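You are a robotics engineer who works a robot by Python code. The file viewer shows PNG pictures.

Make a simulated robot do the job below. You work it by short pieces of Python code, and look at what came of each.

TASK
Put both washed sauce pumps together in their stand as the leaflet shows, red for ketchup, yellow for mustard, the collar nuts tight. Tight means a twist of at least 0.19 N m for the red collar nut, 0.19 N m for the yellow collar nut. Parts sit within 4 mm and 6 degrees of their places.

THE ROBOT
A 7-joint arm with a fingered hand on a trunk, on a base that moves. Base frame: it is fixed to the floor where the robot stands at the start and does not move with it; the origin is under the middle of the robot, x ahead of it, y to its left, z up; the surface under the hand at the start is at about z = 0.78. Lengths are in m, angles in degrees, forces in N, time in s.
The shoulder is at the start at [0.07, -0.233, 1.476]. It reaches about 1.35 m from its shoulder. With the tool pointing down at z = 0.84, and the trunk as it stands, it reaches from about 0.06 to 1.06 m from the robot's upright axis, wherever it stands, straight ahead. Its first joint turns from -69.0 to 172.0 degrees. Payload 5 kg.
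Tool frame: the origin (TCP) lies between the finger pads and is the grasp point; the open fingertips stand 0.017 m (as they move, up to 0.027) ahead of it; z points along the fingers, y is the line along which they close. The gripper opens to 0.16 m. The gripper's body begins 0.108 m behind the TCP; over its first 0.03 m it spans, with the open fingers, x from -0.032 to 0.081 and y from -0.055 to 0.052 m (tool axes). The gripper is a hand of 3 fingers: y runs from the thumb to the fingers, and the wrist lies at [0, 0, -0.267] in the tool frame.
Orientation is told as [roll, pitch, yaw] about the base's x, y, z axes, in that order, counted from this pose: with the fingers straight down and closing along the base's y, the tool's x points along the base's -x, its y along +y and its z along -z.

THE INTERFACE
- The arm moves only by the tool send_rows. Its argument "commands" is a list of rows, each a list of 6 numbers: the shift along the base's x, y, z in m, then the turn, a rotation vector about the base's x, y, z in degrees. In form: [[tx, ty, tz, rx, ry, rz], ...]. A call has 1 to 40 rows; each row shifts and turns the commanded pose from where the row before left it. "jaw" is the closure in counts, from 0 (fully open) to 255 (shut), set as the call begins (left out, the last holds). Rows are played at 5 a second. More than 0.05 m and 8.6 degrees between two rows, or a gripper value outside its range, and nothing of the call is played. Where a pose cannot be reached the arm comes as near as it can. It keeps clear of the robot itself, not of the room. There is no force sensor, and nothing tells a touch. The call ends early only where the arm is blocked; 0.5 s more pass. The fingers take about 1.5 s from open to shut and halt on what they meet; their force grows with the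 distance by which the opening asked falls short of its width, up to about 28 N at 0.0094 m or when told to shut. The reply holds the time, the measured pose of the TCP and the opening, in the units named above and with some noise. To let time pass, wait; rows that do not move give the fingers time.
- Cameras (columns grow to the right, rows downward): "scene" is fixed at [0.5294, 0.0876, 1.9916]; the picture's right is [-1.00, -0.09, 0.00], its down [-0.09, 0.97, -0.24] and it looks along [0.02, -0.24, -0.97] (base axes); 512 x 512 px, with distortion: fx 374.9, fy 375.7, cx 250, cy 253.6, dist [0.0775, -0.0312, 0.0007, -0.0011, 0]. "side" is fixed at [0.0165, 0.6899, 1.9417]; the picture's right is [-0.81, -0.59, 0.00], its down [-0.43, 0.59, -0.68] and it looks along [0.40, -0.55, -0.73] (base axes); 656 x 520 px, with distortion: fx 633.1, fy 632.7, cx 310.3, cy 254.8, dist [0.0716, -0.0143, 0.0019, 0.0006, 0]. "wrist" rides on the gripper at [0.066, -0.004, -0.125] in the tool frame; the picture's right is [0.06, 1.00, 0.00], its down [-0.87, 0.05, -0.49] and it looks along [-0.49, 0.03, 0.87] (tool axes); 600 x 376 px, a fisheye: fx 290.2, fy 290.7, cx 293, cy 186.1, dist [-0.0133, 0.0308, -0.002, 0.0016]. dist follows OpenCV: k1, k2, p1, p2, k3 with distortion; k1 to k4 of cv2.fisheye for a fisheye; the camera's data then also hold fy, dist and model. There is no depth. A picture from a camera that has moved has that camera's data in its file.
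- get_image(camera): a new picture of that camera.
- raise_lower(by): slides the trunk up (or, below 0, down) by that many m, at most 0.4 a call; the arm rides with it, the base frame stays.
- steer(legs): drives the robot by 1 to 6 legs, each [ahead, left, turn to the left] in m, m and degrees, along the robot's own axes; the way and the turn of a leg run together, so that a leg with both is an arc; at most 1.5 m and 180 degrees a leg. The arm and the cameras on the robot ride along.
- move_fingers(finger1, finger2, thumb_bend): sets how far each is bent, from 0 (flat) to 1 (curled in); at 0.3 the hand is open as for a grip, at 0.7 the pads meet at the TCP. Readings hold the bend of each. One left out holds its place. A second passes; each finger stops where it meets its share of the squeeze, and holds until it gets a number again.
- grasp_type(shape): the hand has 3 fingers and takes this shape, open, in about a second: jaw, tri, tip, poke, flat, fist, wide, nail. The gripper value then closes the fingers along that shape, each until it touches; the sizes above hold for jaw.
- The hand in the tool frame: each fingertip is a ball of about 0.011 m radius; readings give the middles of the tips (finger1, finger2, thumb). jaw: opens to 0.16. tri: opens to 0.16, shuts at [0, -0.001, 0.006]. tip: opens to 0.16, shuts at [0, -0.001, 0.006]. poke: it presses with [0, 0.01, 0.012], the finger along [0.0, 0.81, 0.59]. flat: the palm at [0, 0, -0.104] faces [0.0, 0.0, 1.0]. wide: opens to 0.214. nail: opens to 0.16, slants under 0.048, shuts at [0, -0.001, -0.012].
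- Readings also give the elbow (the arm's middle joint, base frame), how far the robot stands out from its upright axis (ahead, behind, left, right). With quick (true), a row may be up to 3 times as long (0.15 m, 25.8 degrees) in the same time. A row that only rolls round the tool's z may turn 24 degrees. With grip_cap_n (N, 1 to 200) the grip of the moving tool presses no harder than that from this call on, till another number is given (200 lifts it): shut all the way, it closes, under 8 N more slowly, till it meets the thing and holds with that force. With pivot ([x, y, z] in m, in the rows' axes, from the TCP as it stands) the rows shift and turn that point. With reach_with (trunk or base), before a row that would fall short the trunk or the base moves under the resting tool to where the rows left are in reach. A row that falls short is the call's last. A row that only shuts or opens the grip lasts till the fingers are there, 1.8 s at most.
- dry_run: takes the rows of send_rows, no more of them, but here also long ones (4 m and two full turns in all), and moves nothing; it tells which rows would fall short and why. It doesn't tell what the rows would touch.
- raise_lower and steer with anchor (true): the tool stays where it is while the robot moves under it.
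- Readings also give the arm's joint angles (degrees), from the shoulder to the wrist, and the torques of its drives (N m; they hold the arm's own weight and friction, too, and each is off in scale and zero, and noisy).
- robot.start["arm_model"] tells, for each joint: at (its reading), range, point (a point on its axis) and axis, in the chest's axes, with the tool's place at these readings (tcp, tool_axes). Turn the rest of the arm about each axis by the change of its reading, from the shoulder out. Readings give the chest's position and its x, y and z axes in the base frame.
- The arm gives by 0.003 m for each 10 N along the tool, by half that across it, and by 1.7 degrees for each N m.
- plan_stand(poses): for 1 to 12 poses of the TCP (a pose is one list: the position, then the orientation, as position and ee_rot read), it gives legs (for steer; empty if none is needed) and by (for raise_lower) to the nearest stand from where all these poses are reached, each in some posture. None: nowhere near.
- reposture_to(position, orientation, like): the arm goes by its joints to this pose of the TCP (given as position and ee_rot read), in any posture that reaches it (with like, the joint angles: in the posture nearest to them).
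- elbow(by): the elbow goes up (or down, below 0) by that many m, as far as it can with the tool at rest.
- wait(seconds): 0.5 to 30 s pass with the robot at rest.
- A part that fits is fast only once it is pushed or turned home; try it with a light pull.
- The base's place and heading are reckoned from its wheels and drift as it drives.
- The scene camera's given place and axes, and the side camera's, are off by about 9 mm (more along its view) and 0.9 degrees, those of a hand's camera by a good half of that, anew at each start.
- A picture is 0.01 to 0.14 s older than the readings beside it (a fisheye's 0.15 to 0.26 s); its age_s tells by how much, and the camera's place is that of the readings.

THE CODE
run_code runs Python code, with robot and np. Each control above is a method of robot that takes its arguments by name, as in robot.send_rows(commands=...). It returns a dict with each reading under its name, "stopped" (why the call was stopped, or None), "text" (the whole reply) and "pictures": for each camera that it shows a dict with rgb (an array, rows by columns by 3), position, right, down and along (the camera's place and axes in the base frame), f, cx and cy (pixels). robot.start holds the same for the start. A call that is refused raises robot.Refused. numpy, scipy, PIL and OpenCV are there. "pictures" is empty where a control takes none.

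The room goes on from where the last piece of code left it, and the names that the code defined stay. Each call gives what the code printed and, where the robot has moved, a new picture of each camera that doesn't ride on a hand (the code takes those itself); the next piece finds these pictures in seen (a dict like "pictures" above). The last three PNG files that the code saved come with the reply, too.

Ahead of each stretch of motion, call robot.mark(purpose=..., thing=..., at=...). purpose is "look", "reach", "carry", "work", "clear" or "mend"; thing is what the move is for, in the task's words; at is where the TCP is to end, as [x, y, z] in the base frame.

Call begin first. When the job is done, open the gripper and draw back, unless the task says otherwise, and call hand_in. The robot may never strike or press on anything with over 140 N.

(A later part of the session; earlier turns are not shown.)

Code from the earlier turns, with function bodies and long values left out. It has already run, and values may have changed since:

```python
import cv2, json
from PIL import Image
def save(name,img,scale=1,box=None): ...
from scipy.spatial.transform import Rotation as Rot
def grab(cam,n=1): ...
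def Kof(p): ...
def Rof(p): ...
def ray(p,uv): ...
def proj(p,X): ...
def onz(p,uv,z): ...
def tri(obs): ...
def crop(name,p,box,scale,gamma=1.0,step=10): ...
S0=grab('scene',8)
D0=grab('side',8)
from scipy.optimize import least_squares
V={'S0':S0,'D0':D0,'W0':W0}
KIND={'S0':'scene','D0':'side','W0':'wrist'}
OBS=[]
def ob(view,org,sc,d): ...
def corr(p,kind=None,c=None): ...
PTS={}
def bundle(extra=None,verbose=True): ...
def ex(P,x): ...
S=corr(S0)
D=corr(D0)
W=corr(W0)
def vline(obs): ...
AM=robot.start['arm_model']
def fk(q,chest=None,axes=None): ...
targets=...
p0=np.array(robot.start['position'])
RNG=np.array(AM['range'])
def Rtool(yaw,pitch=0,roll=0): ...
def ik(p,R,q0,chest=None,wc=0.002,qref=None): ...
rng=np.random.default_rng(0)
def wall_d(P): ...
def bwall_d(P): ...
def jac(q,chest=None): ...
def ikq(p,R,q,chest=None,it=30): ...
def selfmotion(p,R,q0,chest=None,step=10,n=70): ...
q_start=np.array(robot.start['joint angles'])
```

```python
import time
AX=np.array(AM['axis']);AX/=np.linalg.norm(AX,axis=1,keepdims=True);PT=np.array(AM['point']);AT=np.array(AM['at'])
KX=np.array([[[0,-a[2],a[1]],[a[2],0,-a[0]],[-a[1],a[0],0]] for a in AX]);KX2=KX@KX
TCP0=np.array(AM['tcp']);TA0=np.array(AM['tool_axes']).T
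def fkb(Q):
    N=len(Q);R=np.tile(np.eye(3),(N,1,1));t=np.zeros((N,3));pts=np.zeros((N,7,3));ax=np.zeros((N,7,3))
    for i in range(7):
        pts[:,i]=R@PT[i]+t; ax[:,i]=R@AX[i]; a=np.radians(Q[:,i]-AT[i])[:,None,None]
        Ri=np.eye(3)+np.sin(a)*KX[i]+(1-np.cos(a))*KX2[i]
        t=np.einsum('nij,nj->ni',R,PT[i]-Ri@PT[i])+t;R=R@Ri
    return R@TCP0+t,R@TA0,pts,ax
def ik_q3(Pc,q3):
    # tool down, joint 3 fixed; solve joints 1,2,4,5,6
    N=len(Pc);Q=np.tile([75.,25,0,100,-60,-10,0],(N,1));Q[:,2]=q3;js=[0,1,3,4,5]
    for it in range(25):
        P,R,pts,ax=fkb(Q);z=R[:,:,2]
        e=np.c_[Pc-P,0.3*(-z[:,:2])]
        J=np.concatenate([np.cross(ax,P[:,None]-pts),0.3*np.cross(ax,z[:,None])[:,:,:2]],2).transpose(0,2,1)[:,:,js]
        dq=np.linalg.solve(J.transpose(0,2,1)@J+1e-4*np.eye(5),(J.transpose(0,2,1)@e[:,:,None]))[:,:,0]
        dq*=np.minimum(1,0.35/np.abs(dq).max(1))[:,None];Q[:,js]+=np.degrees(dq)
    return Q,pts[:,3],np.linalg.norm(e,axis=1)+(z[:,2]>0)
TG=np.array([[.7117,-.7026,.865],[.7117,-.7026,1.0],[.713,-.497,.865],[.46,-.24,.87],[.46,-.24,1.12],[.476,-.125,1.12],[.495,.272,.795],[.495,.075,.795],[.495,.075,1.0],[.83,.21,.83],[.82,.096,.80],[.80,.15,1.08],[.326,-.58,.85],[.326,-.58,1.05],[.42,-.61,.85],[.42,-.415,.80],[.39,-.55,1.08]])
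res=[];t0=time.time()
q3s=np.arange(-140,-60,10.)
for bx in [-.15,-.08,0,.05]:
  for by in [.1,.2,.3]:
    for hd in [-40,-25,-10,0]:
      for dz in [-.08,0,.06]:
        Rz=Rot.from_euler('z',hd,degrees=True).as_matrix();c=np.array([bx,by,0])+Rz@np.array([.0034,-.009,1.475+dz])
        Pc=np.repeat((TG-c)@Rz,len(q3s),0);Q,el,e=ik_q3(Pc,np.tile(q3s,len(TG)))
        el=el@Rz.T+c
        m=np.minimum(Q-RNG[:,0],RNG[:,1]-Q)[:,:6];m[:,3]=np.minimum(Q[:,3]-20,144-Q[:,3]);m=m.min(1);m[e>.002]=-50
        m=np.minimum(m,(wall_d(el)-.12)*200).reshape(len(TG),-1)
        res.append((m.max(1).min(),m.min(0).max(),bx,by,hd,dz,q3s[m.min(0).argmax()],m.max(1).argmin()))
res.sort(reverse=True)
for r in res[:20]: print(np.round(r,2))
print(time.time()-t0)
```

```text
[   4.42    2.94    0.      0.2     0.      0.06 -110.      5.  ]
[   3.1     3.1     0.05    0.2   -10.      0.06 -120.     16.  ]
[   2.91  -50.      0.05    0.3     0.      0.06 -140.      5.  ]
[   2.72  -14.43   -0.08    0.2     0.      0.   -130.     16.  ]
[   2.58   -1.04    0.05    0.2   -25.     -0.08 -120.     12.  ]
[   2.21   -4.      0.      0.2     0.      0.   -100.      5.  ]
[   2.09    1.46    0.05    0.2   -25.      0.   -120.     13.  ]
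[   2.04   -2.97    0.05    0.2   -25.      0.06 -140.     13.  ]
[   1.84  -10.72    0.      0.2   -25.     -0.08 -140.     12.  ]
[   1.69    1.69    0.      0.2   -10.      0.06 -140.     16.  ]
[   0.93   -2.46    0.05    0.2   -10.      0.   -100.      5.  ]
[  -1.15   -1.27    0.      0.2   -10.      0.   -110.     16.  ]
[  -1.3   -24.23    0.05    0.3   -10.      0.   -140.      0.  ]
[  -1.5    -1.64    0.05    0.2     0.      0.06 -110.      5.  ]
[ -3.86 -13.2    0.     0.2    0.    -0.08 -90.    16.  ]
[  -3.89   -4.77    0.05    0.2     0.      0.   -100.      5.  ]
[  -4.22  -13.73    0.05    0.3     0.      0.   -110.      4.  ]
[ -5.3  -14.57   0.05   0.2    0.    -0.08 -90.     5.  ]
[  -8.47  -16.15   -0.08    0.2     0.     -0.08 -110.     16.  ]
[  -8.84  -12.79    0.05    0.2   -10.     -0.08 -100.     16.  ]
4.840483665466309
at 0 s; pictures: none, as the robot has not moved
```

```python
def evalbase(bx,by,hd,dz,TG=TG,show=True):
    Rz=Rot.from_euler('z',hd,degrees=True).as_matrix();c=np.array([bx,by,0])+Rz@np.array([.0034,-.009,1.475+dz])
    Pc=np.repeat((TG-c)@Rz,len(q3s),0);Q,el,e=ik_q3(Pc,np.tile(q3s,len(TG)))
    el=el@Rz.T+c
    m=np.minimum(Q-RNG[:,0],RNG[:,1]-Q)[:,:6];m[:,3]=np.minimum(Q[:,3]-15,144-Q[:,3]);m=m.min(1);m[e>.002]=-50
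    m=np.minimum(m,(wall_d(el)-.12)*300).reshape(len(TG),-1)
    if show:
        print('base',bx,by,hd,dz)
        for i,t in enumerate(TG):
            j=m[i].argmax();k=i*len(q3s)+j
            print(t,m[i].round(0),Q[k].round(0),el[k].round(2),'%.2f'%wall_d(el[k]))
    return m
evalbase(-.08,.2,0,0);evalbase(-.08,.25,-15,0);
res=[]
for bx in [-.25,-.2,-.15,-.1,-.05,0]:
  for by in [.15,.2,.25,.3,.35]:
    for hd in [-40,-30,-20,-10,0,10]:
      for dz in [-.16,-.08,0,.06]:
        m=evalbase(bx,by,hd,dz,TG[3:],False)
        res.append((m.max(1).min(),m.min(0).max(),bx,by,hd,dz,q3s[m.min(0).argmax()],m.max(1).argmin()+3))
res.sort(reverse=True)
for r in res[:15]: print(np.round(r,2))
```

```text
base -0.08 0.2 0 0
[ 0.7117 -0.7026  0.865 ] [  7.  -2. -50. -50. -50. -50. -50. -50.] [  79.   45. -140.   25.  -48.   45.    0.] [ 0.39 -0.42  1.37] 0.37
[ 0.7117 -0.7026  1.    ] [  7.  17.  11.   7.   3.  -5.  -7. -10.] [  91.   51. -130.   33.  -67.   33.    0.] [ 0.36 -0.45  1.46] 0.33
[ 0.713 -0.497  0.865] [ 7. 17. 26. 21. 17. 13. 10.  7.] [  86.   55. -120.   63.  -58.   12.    0.] [ 0.34 -0.47  1.43] 0.31
[ 0.46 -0.24  0.87] [ 7. 17. 24. 20. 17. 14. 10.  7.] [  86.   67. -120.  117.  -60.  -16.    0.] [ 0.24 -0.54  1.44] 0.23
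[ 0.46 -0.24  1.12] [  7.   8.   4.   0.  -3.  -6.  -9. -12.] [ 123.   70. -130.  129.  -76.    3.    0.] [ 0.19 -0.55  1.58] 0.21
[ 0.476 -0.125  1.12 ] [  7.  12.   9.   4.  -1.  -6. -11. -16.] [ 121.   56. -130.  132.  -68.    4.    0.] [ 0.3  -0.48  1.63] 0.30
[0.495 0.272 0.795] [  7.  17.  24.  15.   7.  -1.  -9. -18.] [  80.   10. -120.  101.  -60.  -15.    0.] [ 0.54 -0.1   1.37] 0.71
[0.495 0.075 0.795] [ 7. 17. 25. 18. 11.  5. -2. -9.] [  80.   31. -120.  110.  -59.  -20.    0.] [ 0.48 -0.29  1.37] 0.51
[0.495 0.075 1.   ] [  7.  17.  19.  11.   3.  -5. -12. -20.] [ 100.   32. -120.  125.  -65.   -6.    0.] [ 0.48 -0.31  1.55] 0.49
[0.83 0.21 0.83] [ 7. 17. 24. 18. 12.  8.  4.  1.] [  83.    4. -120.   55.  -60.   11.    0.] [ 0.55 -0.04  1.39] 0.77
[0.82  0.096 0.8  ] [ 7. 17. 26. 20. 15. 10.  6.  3.] [  82.   14. -120.   61.  -58.    8.    0.] [ 0.54 -0.14  1.38] 0.67
[0.8  0.15 1.08] [  7.  17.  18.  10.   2.  -4. -11. -17.] [ 104.   15. -120.   80.  -66.   18.    0.] [ 0.53 -0.15  1.59] 0.66
[ 0.326 -0.58   0.85 ] [4. 5. 5. 5. 5. 5. 5. 6.] [ 30.  94. -70. 100. -50.  -3.   0.] [ 0.   -0.6   1.49] 0.14
[ 0.326 -0.58   1.05 ] [-50. -14.  -7.  -2.   2.   3.   4.   5.] [ 52. 103. -70. 109. -71.   2.   0.] [-0.08 -0.59  1.55] 0.14
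[ 0.42 -0.61  0.85] [ 7. 11. 10. 10. 10. 10. 10.  9.] [  94.   84. -130.   89.  -54.    2.    0.] [ 0.08 -0.59  1.46] 0.16
[ 0.42  -0.415  0.8  ] [ 7. 17. 17. 16. 16. 15. 15. 15.] [  79.   78. -120.  105.  -50.  -12.    0.] [ 0.13 -0.58  1.43] 0.18
[ 0.39 -0.55  1.08] [-12.  -8.  -6.  -4.  -2.  -1.   1.   3.] [ 62.  97. -70. 108. -81.   1.   0.] [-0.03 -0.6   1.5 ] 0.13
base -0.08 0.25 -15 0
[ 0.7117 -0.7026  0.865 ] [-50. -50. -50. -50. -50. -50. -50. -50.] [  78.   27. -140.   15.  -47.   49.    0.] [ 0.36 -0.29  1.27] 0.50
[ 0.7117 -0.7026  1.    ] [-50. -50. -50. -50. -50. -50. -50. -50.] [  88.   29. -140.   22.  -58.   47.    0.] [ 0.38 -0.32  1.37] 0.47
[ 0.713 -0.497  0.865] [ 7. 17. 22. 17. 13. 10.  7.  5.] [  83.   31. -120.   41.  -62.   20.    0.] [ 0.33 -0.37  1.4 ] 0.41
[ 0.46 -0.24  0.87] [ 7. 17. 24. 19. 13.  9.  4. -2.] [  88.   50. -120.  108.  -60.  -10.    0.] [ 0.19 -0.49  1.45] 0.27
[ 0.46 -0.24  1.12] [  7.  17.  11.   5.  -1.  -6. -11. -17.] [ 119.   51. -130.  119.  -67.    8.    0.] [ 0.15 -0.49  1.64] 0.27
[ 0.476 -0.125  1.12 ] [  7.  17.  15.   8.   1.  -6. -12. -19.] [ 119.   39. -130.  123.  -61.    8.    0.] [ 0.24 -0.42  1.68] 0.35
[0.495 0.272 0.795] [  7.  17.  22.  14.   5.  -3. -12. -21.] [  80.   -1. -120.   96.  -61.  -13.    0.] [ 0.47 -0.1   1.36] 0.70
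[0.495 0.075 0.795] [  7.  17.  25.  17.   9.   2.  -5. -13.] [  81.   19. -120.  104.  -59.  -16.    0.] [ 0.4  -0.28  1.37] 0.51
[0.495 0.075 1.   ] [  7.  17.  22.  12.   3.  -6. -15. -24.] [ 101.   20. -120.  118.  -62.   -2.    0.] [ 0.4  -0.29  1.56] 0.50
[0.83 0.21 0.83] [ 6.  8.  9. 10. 10.  9.  7.  6.] [  73.  -13. -100.   31.  -73.   -3.    0.] [0.47 0.03 1.32] 0.83
[0.82  0.096 0.8  ] [ 7. 17. 19. 18. 13. 10.  8.  6.] [  79.   -4. -120.   45.  -61.   12.    0.] [ 0.47 -0.07  1.35] 0.73
[0.8  0.15 1.08] [  7.  17.  18.  10.   2.  -5. -11. -16.] [ 103.   -1. -120.   69.  -66.   23.    0.] [ 0.47 -0.09  1.58] 0.70
[ 0.326 -0.58   0.85 ] [ 7. 17. 17. 16. 16. 16. 17. 15.] [  93.   72. -130.   90.  -53.    1.    0.] [-0.01 -0.55  1.47] 0.18
[ 0.326 -0.58   1.05 ] [ 7.  9.  7.  5.  3.  1. -1. -2.] [ 116.   79. -130.   99.  -75.    3.    0.] [-0.09 -0.56  1.52] 0.17
[ 0.42 -0.61  0.85] [ 7. 17. 26. 24. 20. 17. 13. 10.] [  86.   64. -120.   76.  -56.    6.    0.] [ 0.07 -0.54  1.44] 0.21
[ 0.42  -0.415  0.8  ] [ 7. 17. 27. 27. 23. 19. 15. 12.] [  82.   60. -120.   95.  -53.   -7.    0.] [ 0.1  -0.53  1.42] 0.22
[ 0.39 -0.55  1.08] [ 7. 10.  6.  3.  0. -2. -5. -8.] [ 117.   72. -130.   97.  -74.    6.    0.] [-0.02 -0.55  1.55] 0.18
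[  15.16   15.16    0.      0.35  -20.      0.06 -130.     16.  ]
[  14.87   11.44    0.      0.3   -20.      0.06 -120.     16.  ]
[  13.42   13.42   -0.1     0.35  -10.      0.06 -130.     16.  ]
[  13.04   13.04   -0.1     0.3   -10.      0.06 -130.     16.  ]
[  12.68   11.41   -0.05    0.35  -20.      0.06 -120.      9.  ]
[  11.75    9.33    0.      0.25  -20.      0.06 -120.      9.  ]
[  11.56   11.56   -0.05    0.35  -20.      0.   -130.     16.  ]
[  11.13    8.41   -0.05    0.3   -20.      0.   -130.      9.  ]
[  10.91   10.91   -0.05    0.35  -10.      0.06 -130.     16.  ]
[  10.35   10.35   -0.05    0.3   -10.      0.06 -130.     16.  ]
[  10.11   10.11   -0.05    0.25  -10.      0.06 -130.     13.  ]
[   9.93    9.93   -0.1     0.25  -10.      0.06 -130.      9.  ]
[   9.33    9.33    0.      0.35  -20.      0.   -130.     16.  ]
[   9.16    4.93    0.      0.35  -30.     -0.08 -130.     13.  ]
[   8.92    4.62   -0.1     0.25    0.      0.06 -120.     16.  ]
at 0 s; pictures: none, as the robot has not moved
```

```python
TG=np.array([[.7117,-.7026,.87],[.7117,-.7026,.97],[.713,-.497,.865],[.46,-.24,.87],[.46,-.24,1.07],[.476,-.125,1.07],[.495,.272,.795],[.495,.075,.795],[.495,.075,.95],[.83,.21,.83],[.82,.096,.80],[.80,.15,1.0],[.326,-.58,.85],[.326,-.58,.95],[.44,-.61,.85],[.42,-.415,.80],[.39,-.56,1.0]])
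res=[]
for bx in [-.1,-.06,-.02,0.02,.05]:
  for by in [.16,.19,.22,.25,.28]:
    for hd in [-25,-20,-15,-10,-5,0]:
      for dz in [-.06,0,.05]:
        m=evalbase(bx,by,hd,dz,TG,False)
        res.append((m.max(1).min(),m.min(0).max(),bx,by,hd,dz,q3s[m.min(0).argmax()],m.max(1).argmin()))
res.sort(reverse=True)
for r in res[:15]: print(np.round(r,2))
crop('a.png',D0,(440,0,656,520),2.2,step=20)
crop('b.png',S0,(400,200,512,460),4,step=20)
```

```text
[   9.32    7.05   -0.02    0.22   -5.      0.   -120.      5.  ]
[   9.26    9.14   -0.02    0.22    0.      0.05 -120.      5.  ]
[   9.15    9.15    0.02    0.22  -10.      0.05 -120.      5.  ]
[   9.07    8.11    0.05    0.22  -20.      0.05 -130.     16.  ]
[   8.47    8.21    0.05    0.22  -20.      0.   -120.      5.  ]
[   8.22    8.07    0.05    0.22  -15.      0.05 -120.      5.  ]
[   8.17    6.75    0.05    0.22  -25.     -0.06 -120.     13.  ]
[   7.89    7.76    0.02    0.25  -10.      0.   -130.      5.  ]
[   7.86    7.76    0.02    0.25   -5.      0.05 -130.      5.  ]
[   7.81    7.69    0.02    0.22  -15.      0.   -120.     13.  ]
[   7.6     7.31    0.05    0.25  -20.     -0.06 -130.      5.  ]
[   7.      7.      0.05    0.28  -10.      0.05 -140.      0.  ]
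[   7.      7.      0.05    0.25  -15.      0.05 -140.      0.  ]
[   7.      7.      0.02    0.25  -10.      0.05 -140.      0.  ]
[   7.      7.      0.02    0.25  -15.      0.   -140.      0.  ]
at 0 s; pictures: a.png, b.png
```

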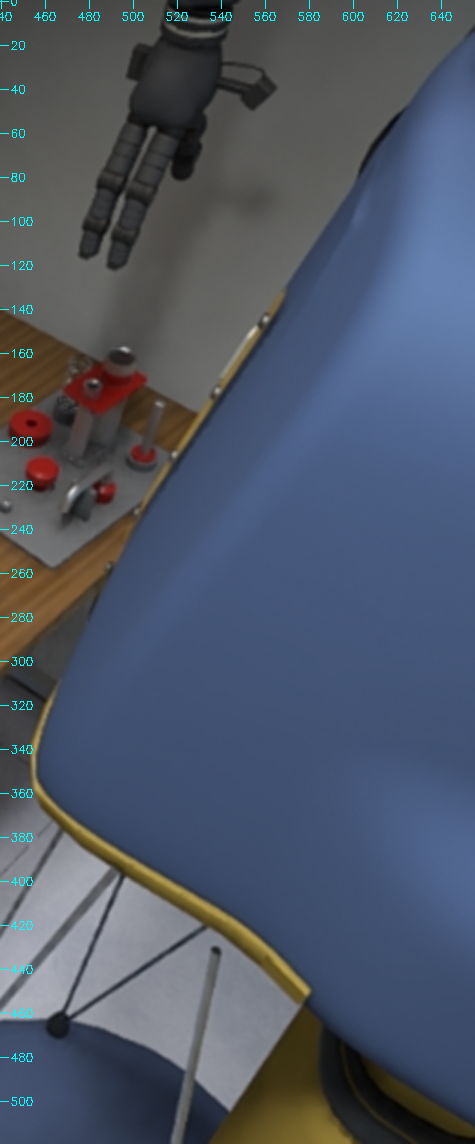

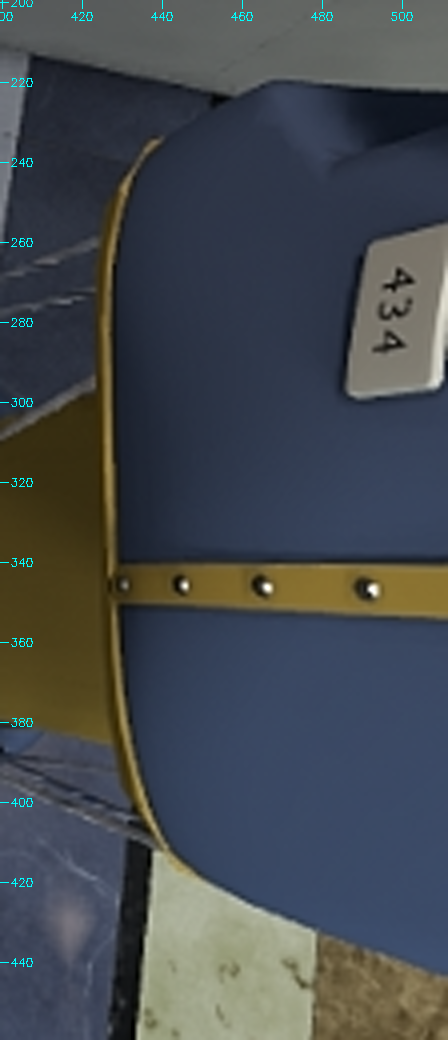

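```python
evalbase(-.02,.22,-5,0.0,TG)
Rz=Rot.from_euler('z',-5,degrees=True).as_matrix();c=np.array([-.02,.22,0])+Rz@np.array([.0034,-.009,1.475])
def fkw(Q,c=c,Rz=Rz):
    P,R,pts,ax=fkb(np.atleast_2d(Q)); return P@Rz.T+c,Rz@R,pts@Rz.T+c
def natural(p,yaw,q3=-125,c=c,Rz=Rz):
    Q,el,e=ik_q3(((np.array(p)-c)@Rz)[None],np.array([q3]));q=Q[0]
    R=fkw(q,c,Rz)[1][0];y=np.degrees(np.arctan2(-R[0,1],R[1,1]));q[6]=(y-yaw+180)%360-180;return q
for tgt in ([.56,-.52,1.08],[.62,-.58,1.04]):
    q1=natural(tgt,-10);print(q1.round(1))
    s=np.linspace(0,1,9)[:,None];P,R,pts=fkw(q_start*(1-s)+q1*s)
    for i in range(9): print(P[i].round(3),R[i][:,2].round(2),'elbow',pts[i,3].round(2),'%.2f'%wall_d(pts[i,3]))
```

```text
base -0.02 0.22 -5 0.0
[ 0.7117 -0.7026  0.87  ] [  7.  17.  11.   4.  -2. -50. -50. -50.] [  81.   47. -130.   32.  -56.   34.    0.] [ 0.39 -0.44  1.39] 0.35
[ 0.7117 -0.7026  0.97  ] [ 7. 17. 15. 11.  7.  4.  2.  0.] [  92.   51. -130.   40.  -63.   30.    0.] [ 0.37 -0.47  1.47] 0.32
[ 0.713 -0.497  0.865] [ 7. 17. 26. 21. 17. 13. 10.  6.] [  86.   54. -120.   69.  -58.   10.    0.] [ 0.34 -0.49  1.44] 0.30
[ 0.46 -0.24  0.87] [ 7. 17. 24. 20. 16. 13.  9.  6.] [  85.   66. -120.  120.  -60.  -18.    0.] [ 0.24 -0.54  1.44] 0.23
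[ 0.46 -0.24  1.07] [ 7. 12.  7.  4.  1. -3. -6. -9.] [ 117.   69. -130.  131.  -72.   -3.    0.] [ 0.2  -0.55  1.56] 0.21
[ 0.476 -0.125  1.07 ] [  7.   9.   9.   6.   1.  -4.  -9. -14.] [ 107.   57. -120.  135.  -72.   -4.    0.] [ 0.32 -0.5   1.56] 0.28
[0.495 0.272 0.795] [  7.  17.  22.  12.   3.  -5. -14. -24.] [  79.    7. -120.  106.  -62.  -19.    0.] [ 0.57 -0.1   1.35] 0.71
[0.495 0.075 0.795] [  7.  17.  24.  16.   9.   2.  -5. -13.] [  78.   29. -120.  115.  -60.  -24.    0.] [ 0.5  -0.3   1.35] 0.50
[0.495 0.075 0.95 ] [  7.  17.  17.  11.   2.  -6. -14. -23.] [  94.   29. -120.  127.  -65.  -13.    0.] [ 0.51 -0.31  1.49] 0.50
[0.83 0.21 0.83] [ 7. 17. 25. 18. 12.  7.  2. -2.] [  84.    4. -120.   65.  -59.    7.    0.] [ 0.58 -0.07  1.4 ] 0.75
[0.82  0.096 0.8  ] [ 7. 17. 27. 20. 14.  9.  4. -0.] [  82.   13. -120.   70.  -57.    4.    0.] [ 0.57 -0.16  1.39] 0.65
[0.8  0.15 1.  ] [  7.  17.  22.  13.   5.  -2.  -9. -16.] [  99.   13. -120.   85.  -62.   11.    0.] [ 0.57 -0.16  1.54] 0.65
[ 0.326 -0.58   0.85 ] [ 7. 10. 10. 10. 10. 10. 10. 10.] [ 31.  93. -70. 101. -51.  -4.   0.] [-0.   -0.58  1.48] 0.15
[ 0.326 -0.58   0.95 ] [ 3.  9. 10.  9.  9.  9. 10. 10.] [ 40.  99. -70. 107. -60.  -1.   0.] [-0.04 -0.58  1.53] 0.15
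[ 0.44 -0.61  0.85] [ 7. 15. 15. 15. 14. 14. 14. 14.] [  93.   81. -130.   89.  -53.    2.    0.] [ 0.1  -0.58  1.46] 0.17
[ 0.42  -0.415  0.8  ] [ 7. 17. 19. 18. 18. 17. 17. 17.] [  78.   77. -120.  107.  -50.  -13.    0.] [ 0.13 -0.57  1.43] 0.18
[ 0.39 -0.56  1.  ] [ 4.  6.  7.  8.  9. 10. 10. 10.] [ 52.  94. -70. 106. -72.  -2.   0.] [-0.01 -0.58  1.49] 0.15
[ 113.8   75.7 -125.    95.9  -77.6    4.8   23.9]
[ 0.332 -0.375  1.131] [ 0.   -0.01 -1.  ] elbow [ 0.08 -0.46  1.83] 0.29
[ 0.322 -0.447  1.129] [ 0.08 -0.01 -1.  ] elbow [-0.02 -0.49  1.78] 0.24
[ 0.313 -0.488  1.101] [ 0.12  0.03 -0.99] elbow [-0.08 -0.52  1.7 ] 0.20
[ 0.321 -0.502  1.058] [ 0.14  0.09 -0.99] elbow [-0.1  -0.55  1.62] 0.17
[ 0.35  -0.496  1.017] [ 0.13  0.15 -0.98] elbow [-0.09 -0.57  1.54] 0.16
[ 0.396 -0.483  0.991] [ 0.11  0.19 -0.98] elbow [-0.04 -0.58  1.49] 0.15
[ 0.452 -0.477  0.989] [ 0.07  0.18 -0.98] elbow [ 0.02 -0.58  1.47] 0.16
[ 0.51  -0.487  1.017] [ 0.03  0.12 -0.99] elbow [ 0.09 -0.58  1.48] 0.17
[ 0.56 -0.52  1.08] [ 0.  0. -1.] elbow [ 0.15 -0.57  1.53] 0.19
[ 106.5   68.9 -125.    80.4  -71.7    9.3   16.2]
[ 0.332 -0.375  1.131] [ 0.   -0.01 -1.  ] elbow [ 0.08 -0.46  1.83] 0.29
[ 0.33  -0.458  1.121] [ 0.08 -0.   -1.  ] elbow [-0.01 -0.5   1.77] 0.23
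[ 0.326 -0.51   1.084] [ 0.13  0.04 -0.99] elbow [-0.07 -0.53  1.69] 0.19
[ 0.336 -0.532  1.031] [ 0.14  0.1  -0.98] elbow [-0.08 -0.56  1.6 ] 0.17
[ 0.368 -0.532  0.978] [ 0.13  0.17 -0.98] elbow [-0.06 -0.57  1.53] 0.15
[ 0.42  -0.524  0.942] [ 0.1   0.2  -0.97] elbow [-0.   -0.58  1.47] 0.15
[ 0.485 -0.523  0.935] [ 0.06  0.2  -0.98] elbow [ 0.07 -0.58  1.45] 0.16
[ 0.555 -0.539  0.965] [ 0.02  0.13 -0.99] elbow [ 0.15 -0.57  1.47] 0.19
[ 0.62 -0.58  1.04] [-0. -0. -1.] elbow [ 0.21 -0.55  1.53] 0.22
at 0 s; pictures: none, as the robot has not moved
```

```python
def show(r):
    print({k:r[k] for k in ('stopped','t','position','ee_rot','grip_width','bend','joint angles','joint torques','elbow') if k in r})
    if r.get('stopped') or 'short' in r['text']: print(r['text'])
robot.mark(purpose='reach',thing='far jar',at=[0.712,-0.703,0.873])
r=robot.steer(legs=[[-0.02,0.22,-5]])
print(r['text'])
```

```text
t: 2.3
position: [0.3398, -0.3757, 1.1243]
ee_rot: [0.2, 0.1, -5.4]
grip_width: 0.1601
shape: jaw
bend: [0.3, 0.3, 0.3]
fingertips: [[0.0148, 0.0896, 0.0064], [-0.0148, 0.0896, 0.0062], [-0.0004, -0.091, 0.0048]]
joint angles: [-9.0, 131.1, -26.9, 136.3, -36.8, 5.8, 42.3]
joint torques: [17.11, 34.09, 7.31, -5.46, -0.15, 0.29, -0.48]
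elbow: [0.085, -0.4542, 1.8232]
trunk travel left (down, up): [-0.866, 0.074]
robot x, y, heading: [-0.0104, 0.2252, -5.3]
stands out: [0.471, 0.28, 0.28, 0.774]
chest position: [-0.0068, 0.2172, 1.4754]
chest axes: [[0.9956, -0.094, -0.002], [0.094, 0.9956, 0.0048], [0.0015, -0.0049, 1.0]]
at 2 s; pictures: scene, side
```

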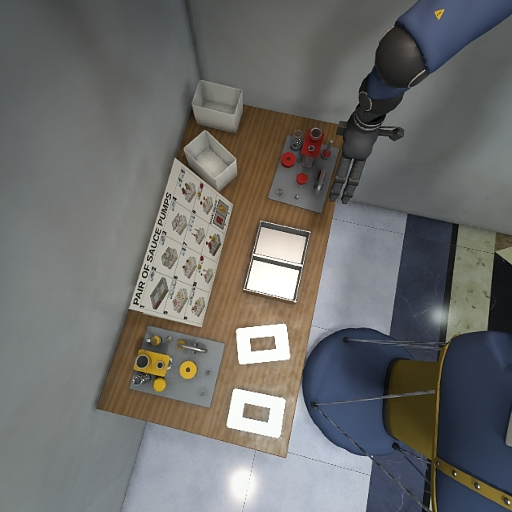

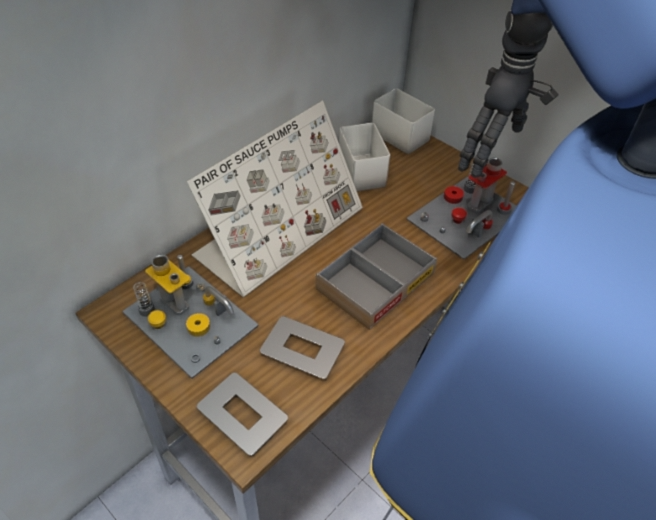

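```python
ps=[robot.get_image(camera='wrist') for i in range(4)]
for p in ps: print(p['text'][:300], p['pictures']['wrist']['position'],p['pictures']['wrist']['along'],p['pictures']['wrist']['right'])
W1=grab('wrist',8);S1=grab('scene',4);D1=grab('side',4)
crop('a.png',W1,(0,0,600,376),2,step=20)
crop('b.png',W1,(330,20,490,200),6)
crop('c.png',W1,(100,0,300,160),6)
```

```text
taken [ 0.2723 -0.3756  1.2465] [ 0.4911 -0.0152 -0.8709] [0.0315 0.9995 0.0003]
taken [ 0.2723 -0.3756  1.2465] [ 0.4911 -0.0152 -0.8709] [0.0315 0.9995 0.0003]
taken [ 0.2723 -0.3756  1.2465] [ 0.4911 -0.0152 -0.8709] [0.0315 0.9995 0.0003]
taken [ 0.2723 -0.3756  1.2465] [ 0.4911 -0.0152 -0.8709] [0.0315 0.9995 0.0003]
at 2 s; pictures: a.png, b.png, c.png
```

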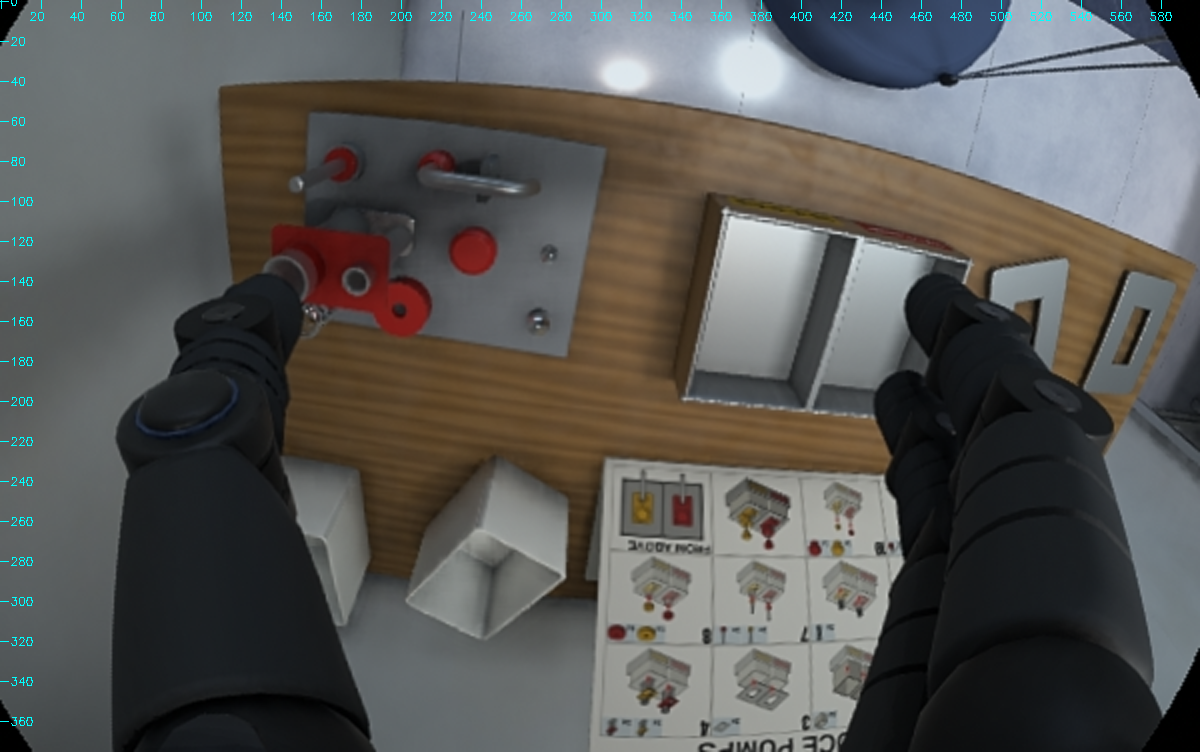

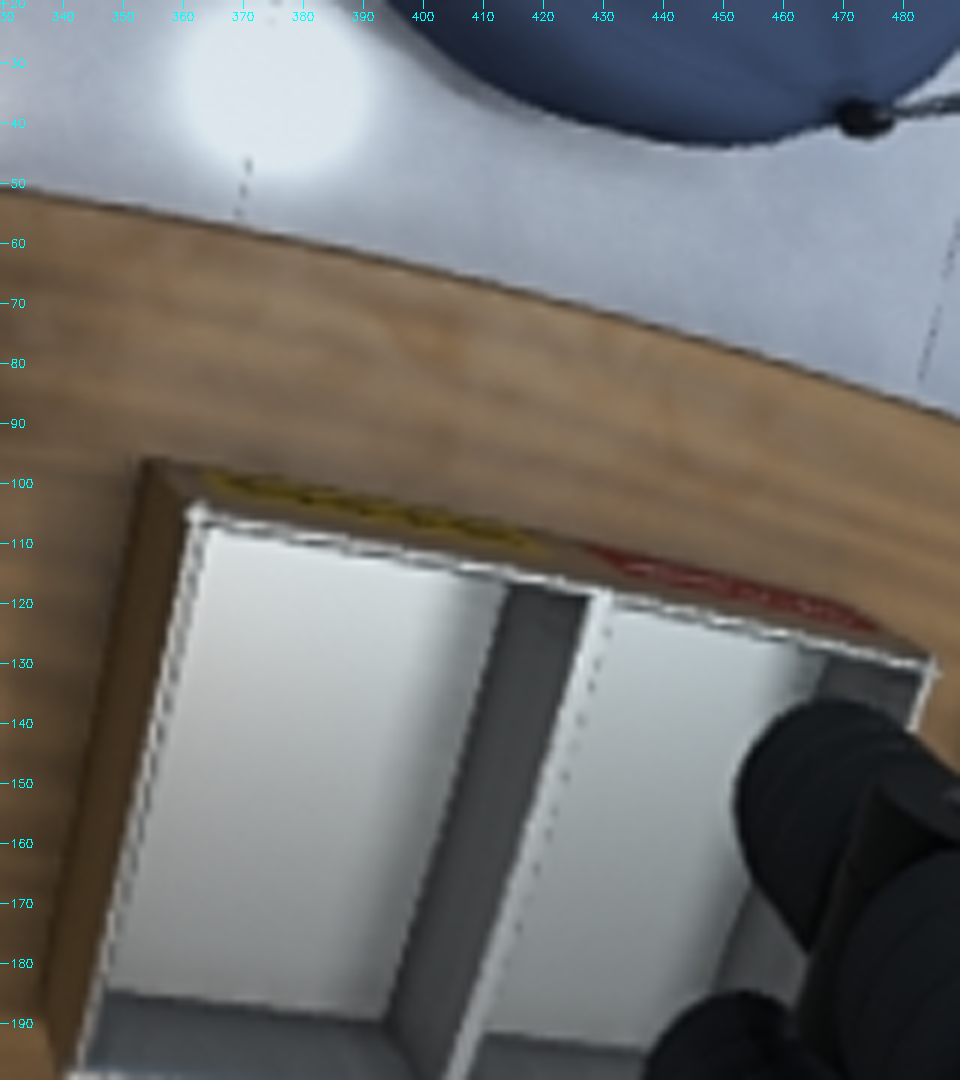

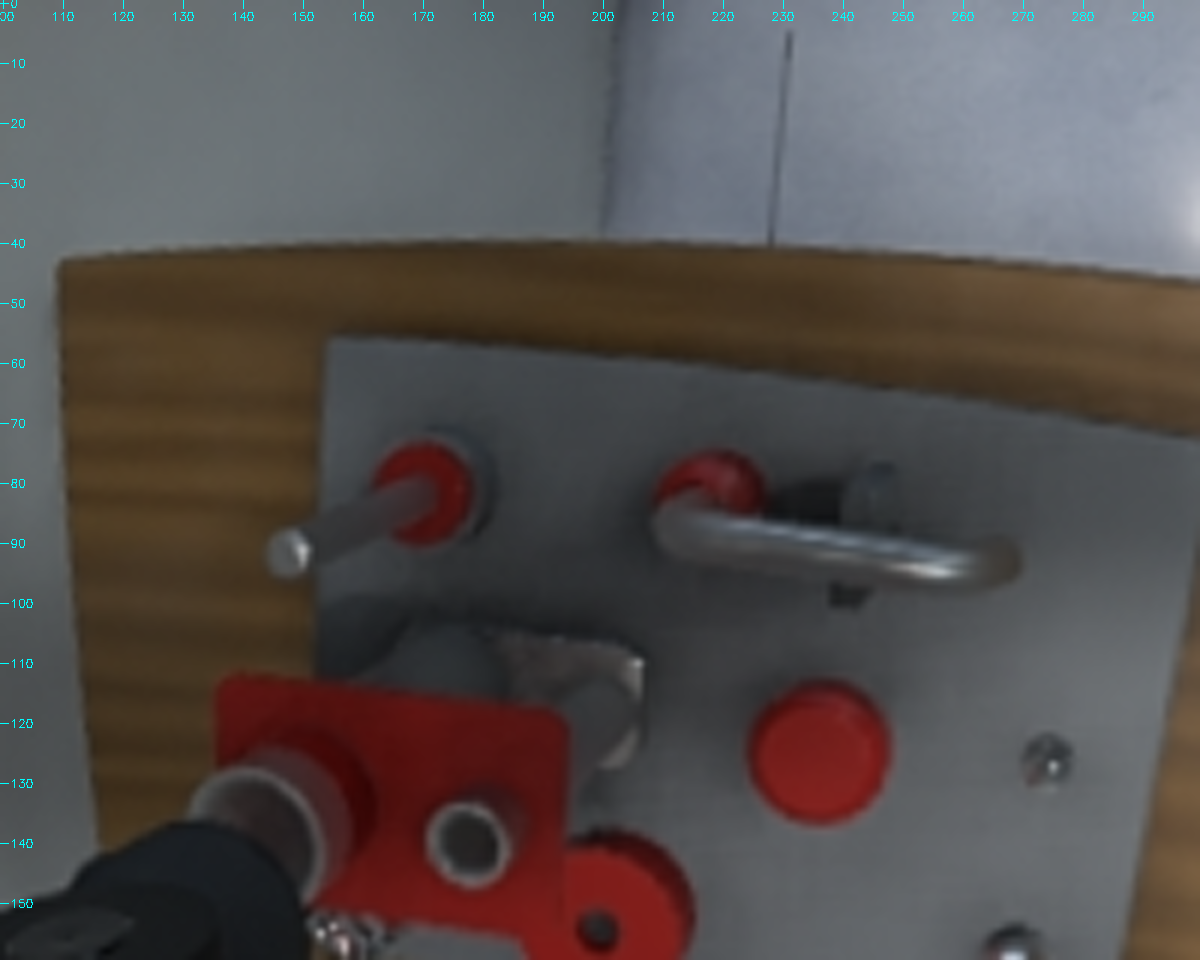

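```python
V['W1']=W1;KIND['W1']='wrist'
ob('W1',(330,20),6,dict(st_FR=(188,506),st_FL=(940,661),st_BR=(68,1079)))
ob('W1',(100,0),6,dict(rt_FR=(327,339),r_pis=(288,553),r_out=(470,843),r_nut=(598,930)))
ob('W1',(0,0),2,dict(rt_FL=(606,147),rt_BL=(567,356),lf_BR=(605,458),T1a=(484,639),T1b=(406,603),T1d=(567,574)))
W=corr(W1)
for v,n,uv in OBS:
    if v=='W1': print(n,(proj(W,PTS[n])[0]-uv).round(1))
def rectify(p,O,U,Vv,w,h):
    s,t=np.meshgrid(np.linspace(0,1,w),np.linspace(0,1,h))
    X=O+s[...,None]*U+t[...,None]*Vv; uv=proj(p,X.reshape(-1,3)).reshape(h,w,2).astype(np.float32)
    return cv2.remap(p['rgb'],uv[...,0],uv[...,1],cv2.INTER_CUBIC)
def leaflet(p,w=1400,h=1000): return rectify(p,PTS['lf_TL'],PTS['lf_TR']-PTS['lf_TL'],PTS['lf_BL']-PTS['lf_TL'],w,h)
Image.fromarray(leaflet(W)).save('a.png');Image.fromarray(leaflet(corr(D0))).save('b.png')
```

```text
st_FR [-0.5  0.1]
st_FL [-1.6  0.7]
st_BR [-1.4  1.1]
Traceback (most recent call last):
  File "code17", line 8, in <module>
    if v=='W1': print(n,(proj(W,PTS[n])[0]-uv).round(1))
                                ~~~^^^
KeyError: 'rt_FR'
at 2 s; pictures: none, as the robot has not moved
```

```python
def rectify(p,O,U,Vv,w,h):
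    s,t=np.meshgrid(np.linspace(0,1,w),np.linspace(0,1,h))
    X=O+s[...,None]*U+t[...,None]*Vv; uv=proj(p,X.reshape(-1,3)).reshape(h,w,2).astype(np.float32)
    return cv2.remap(p['rgb'],uv[...,0],uv[...,1],cv2.INTER_CUBIC)
def leaflet(p,w=1400,h=1000): return rectify(p,PTS['lf_TL'],PTS['lf_TR']-PTS['lf_TL'],PTS['lf_BL']-PTS['lf_TL'],w,h)
for v,n,uv in OBS:
    if v=='W1' and n in PTS: print(n,(proj(W,PTS[n])[0]-uv).round(1))
Image.fromarray(leaflet(W)).save('a.png');Image.fromarray(leaflet(corr(D0))).save('b.png')
```

```text
st_FR [-0.5  0.1]
st_FL [-1.6  0.7]
st_BR [-1.4  1.1]
r_pis [-1.1  0.8]
r_out [-2.4  1.1]
r_nut [-1.6  1. ]
rt_FL [-1.8  0.6]
rt_BL [-1.6  0.9]
lf_BR [-1.3  0.2]
T1a [-1.4  1.2]
T1b [-1.9 -0.1]
T1d [-1.8  1.3]
at 2 s; pictures: a.png, b.png
```

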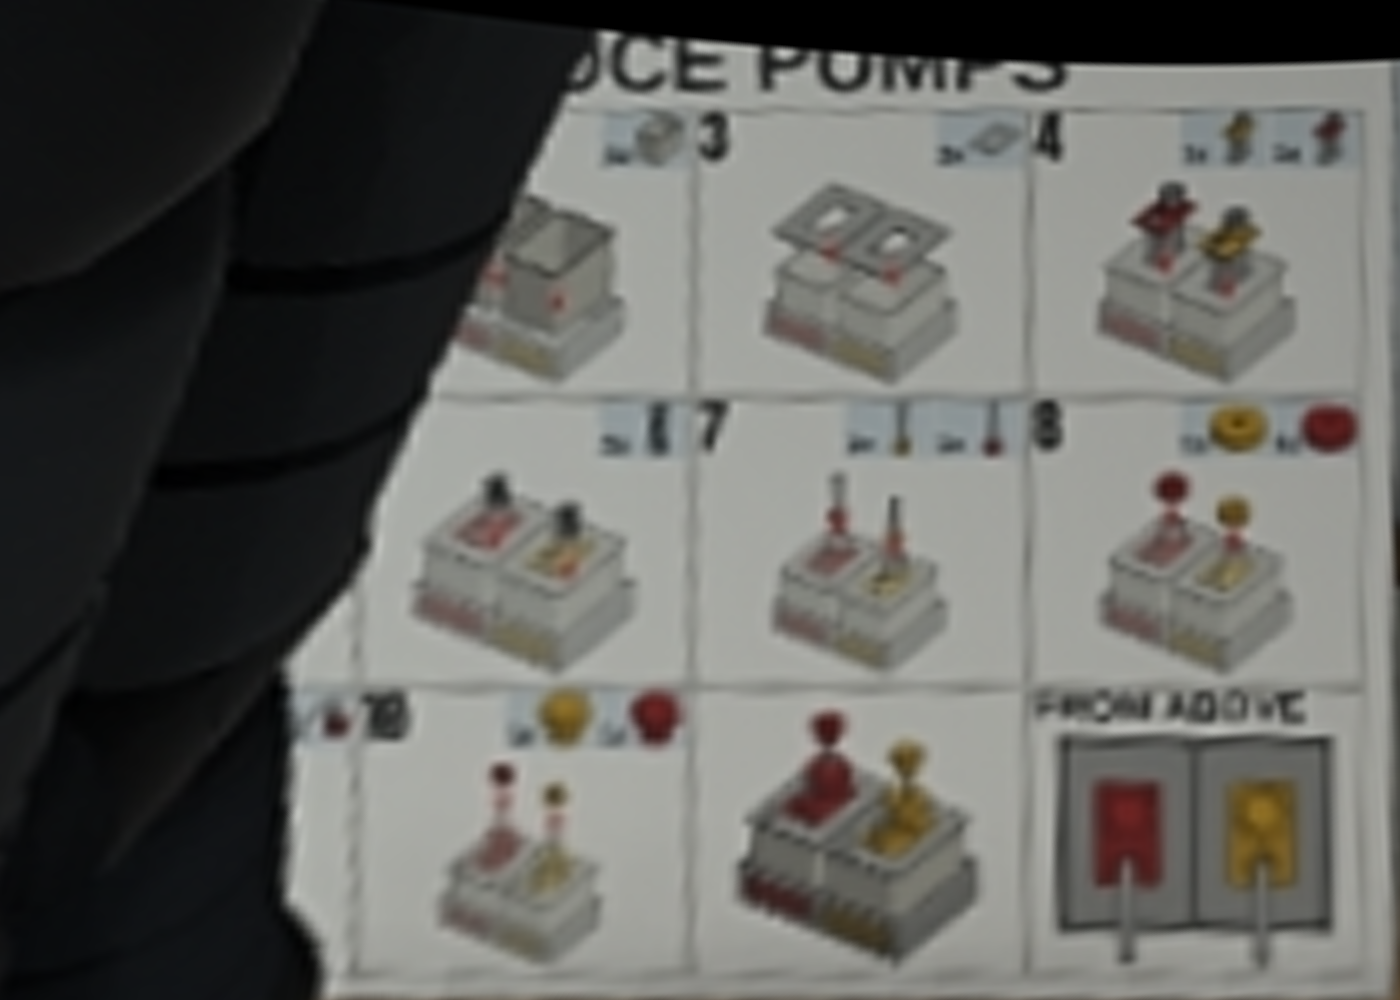

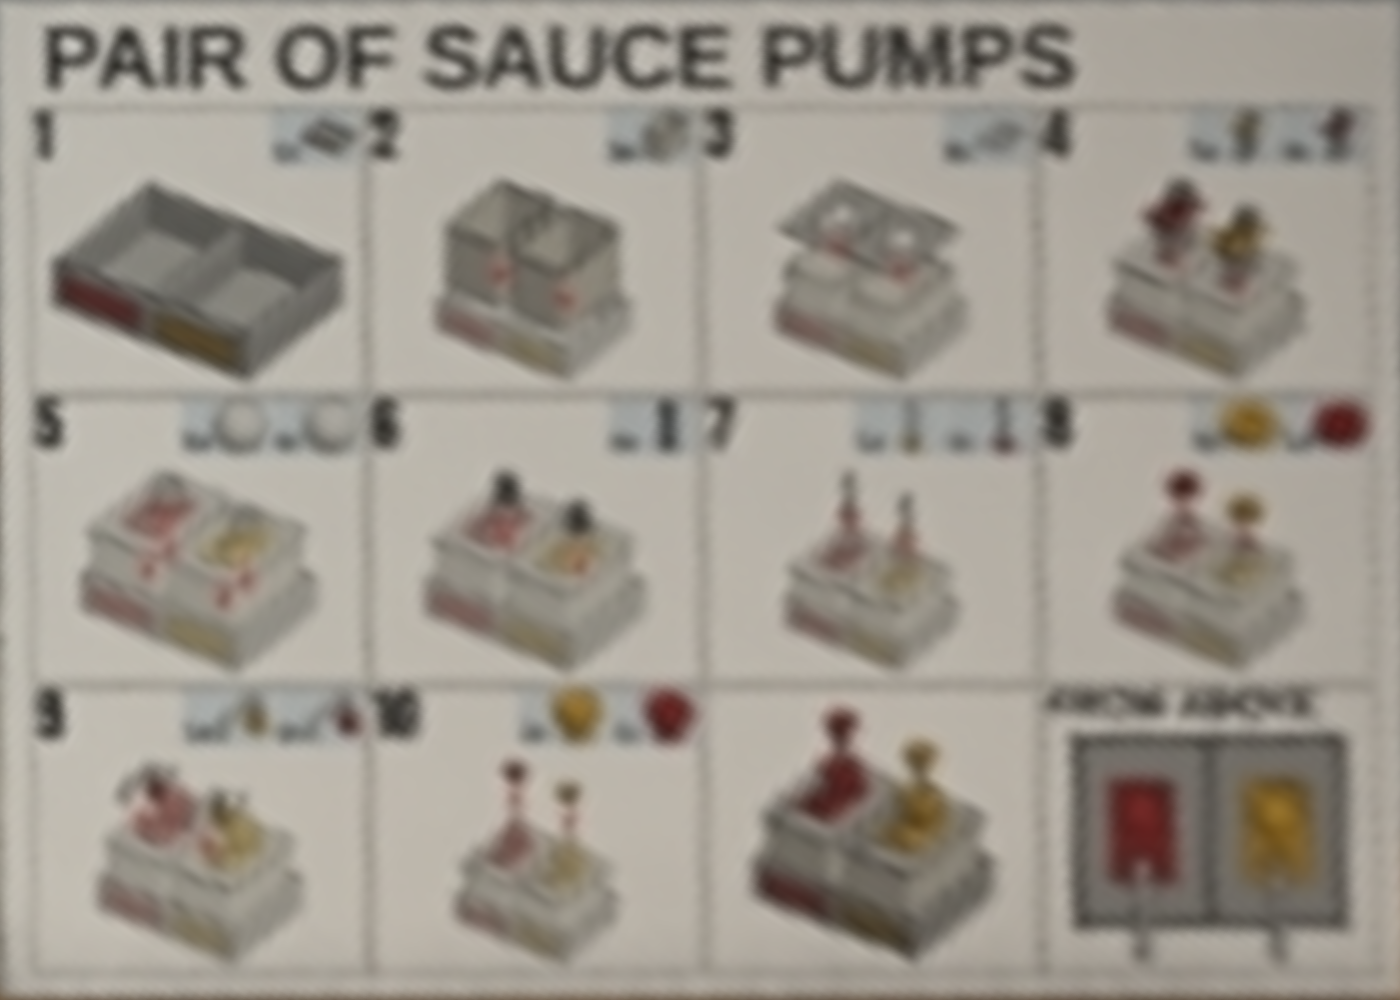

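```python
LAST=r
def chest_of(r): return np.array(r['chest position']),np.array(r['chest axes']).T
c,Rz=chest_of(r)
tgt=[.58,-.54,1.12]
q1=natural(tgt,-10,-130,c,Rz);print(q1.round(1))
try:
    r=robot.reposture_to(position=tgt,orientation=[0,0,-10],like=[float(x) for x in q1]);print(r['text']);LAST=r
except robot.Refused as e: print('refused',e)
W2=grab('wrist',6);crop('a.png',W2,(0,0,600,376),2,step=20)
```

```text
[ 120.9   73.7 -130.    91.9  -79.6    8.3   20.6]
t: 13.6
position: [0.5803, -0.5401, 1.1199]
ee_rot: [0.0, -0.1, -9.9]
grip_width: 0.1601
shape: jaw
bend: [0.3, 0.3, 0.3]
fingertips: [[0.0148, 0.0896, 0.0064], [-0.0148, 0.0896, 0.0062], [-0.0004, -0.091, 0.0048]]
joint angles: [119.8, 74.6, -127.1, 93.8, -81.1, 6.6, 21.7]
joint torques: [30.24, -21.21, 17.25, -4.93, -0.13, 0.11, -0.31]
elbow: [0.1538, -0.5608, 1.5486]
trunk travel left (down, up): [-0.866, 0.074]
robot x, y, heading: [-0.0104, 0.2249, -5.3]
stands out: [0.714, 0.28, 0.28, 0.859]
chest position: [-0.0057, 0.2129, 1.4775]
chest axes: [[0.9956, -0.094, -0.0033], [0.094, 0.9955, 0.0064], [0.0026, -0.0067, 1.0]]
at 14 s; pictures: scene, side, a.png
```

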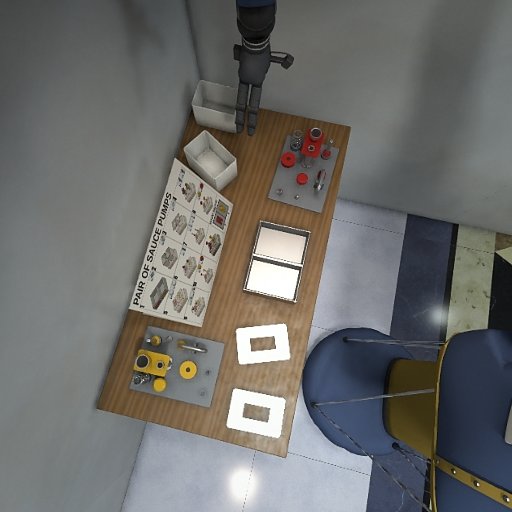

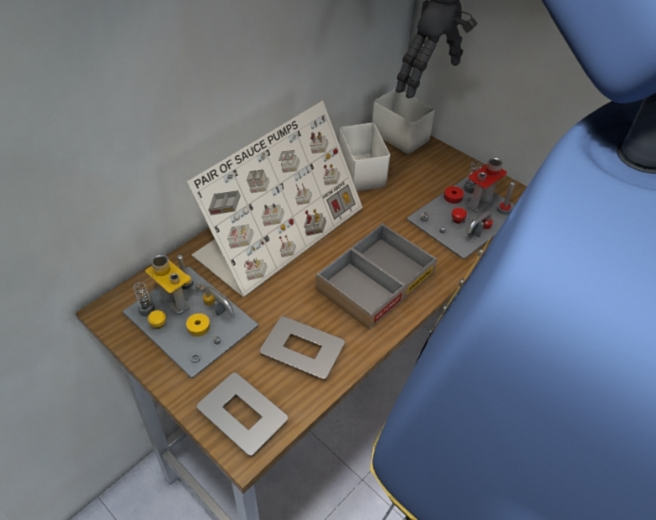

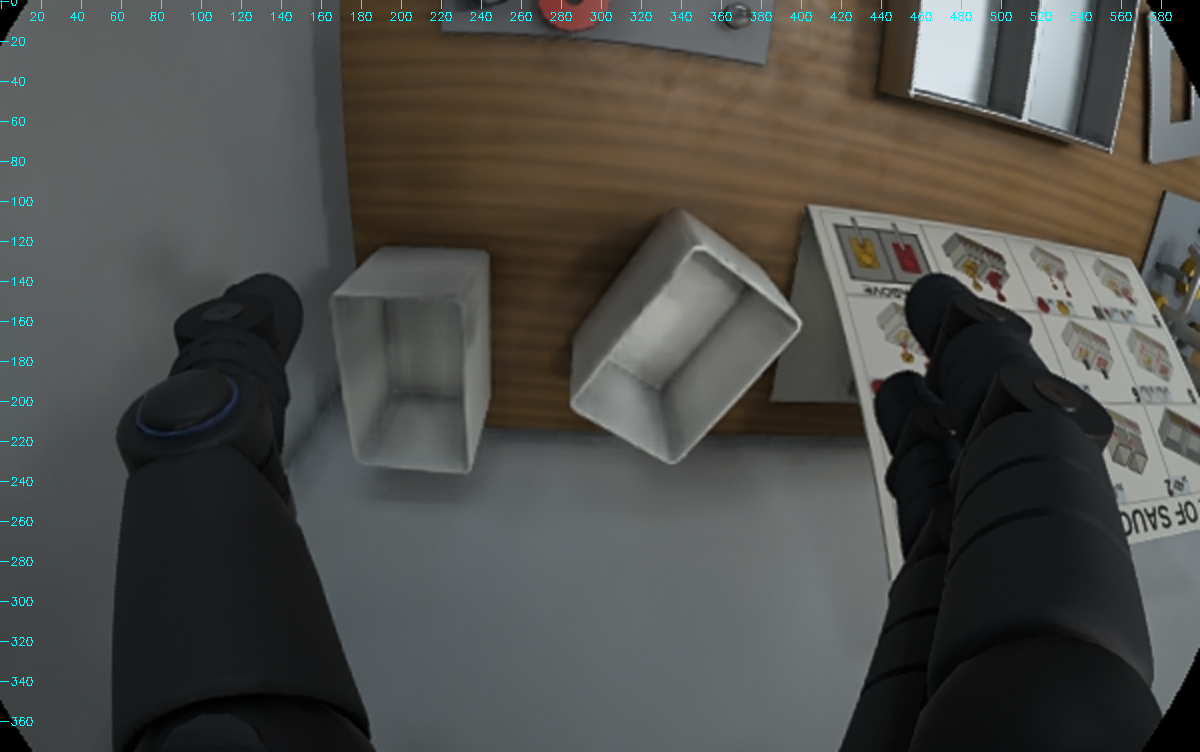

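```python
V['W2']=W2;KIND['W2']='wrist'
crop('a.png',W2,(155,95,285,245),7)
crop('b.png',W2,(280,95,420,245),7)
crop('c.png',W2,(370,0,600,140),5)
```

```text
at 14 s; pictures: a.png, b.png, c.png
```

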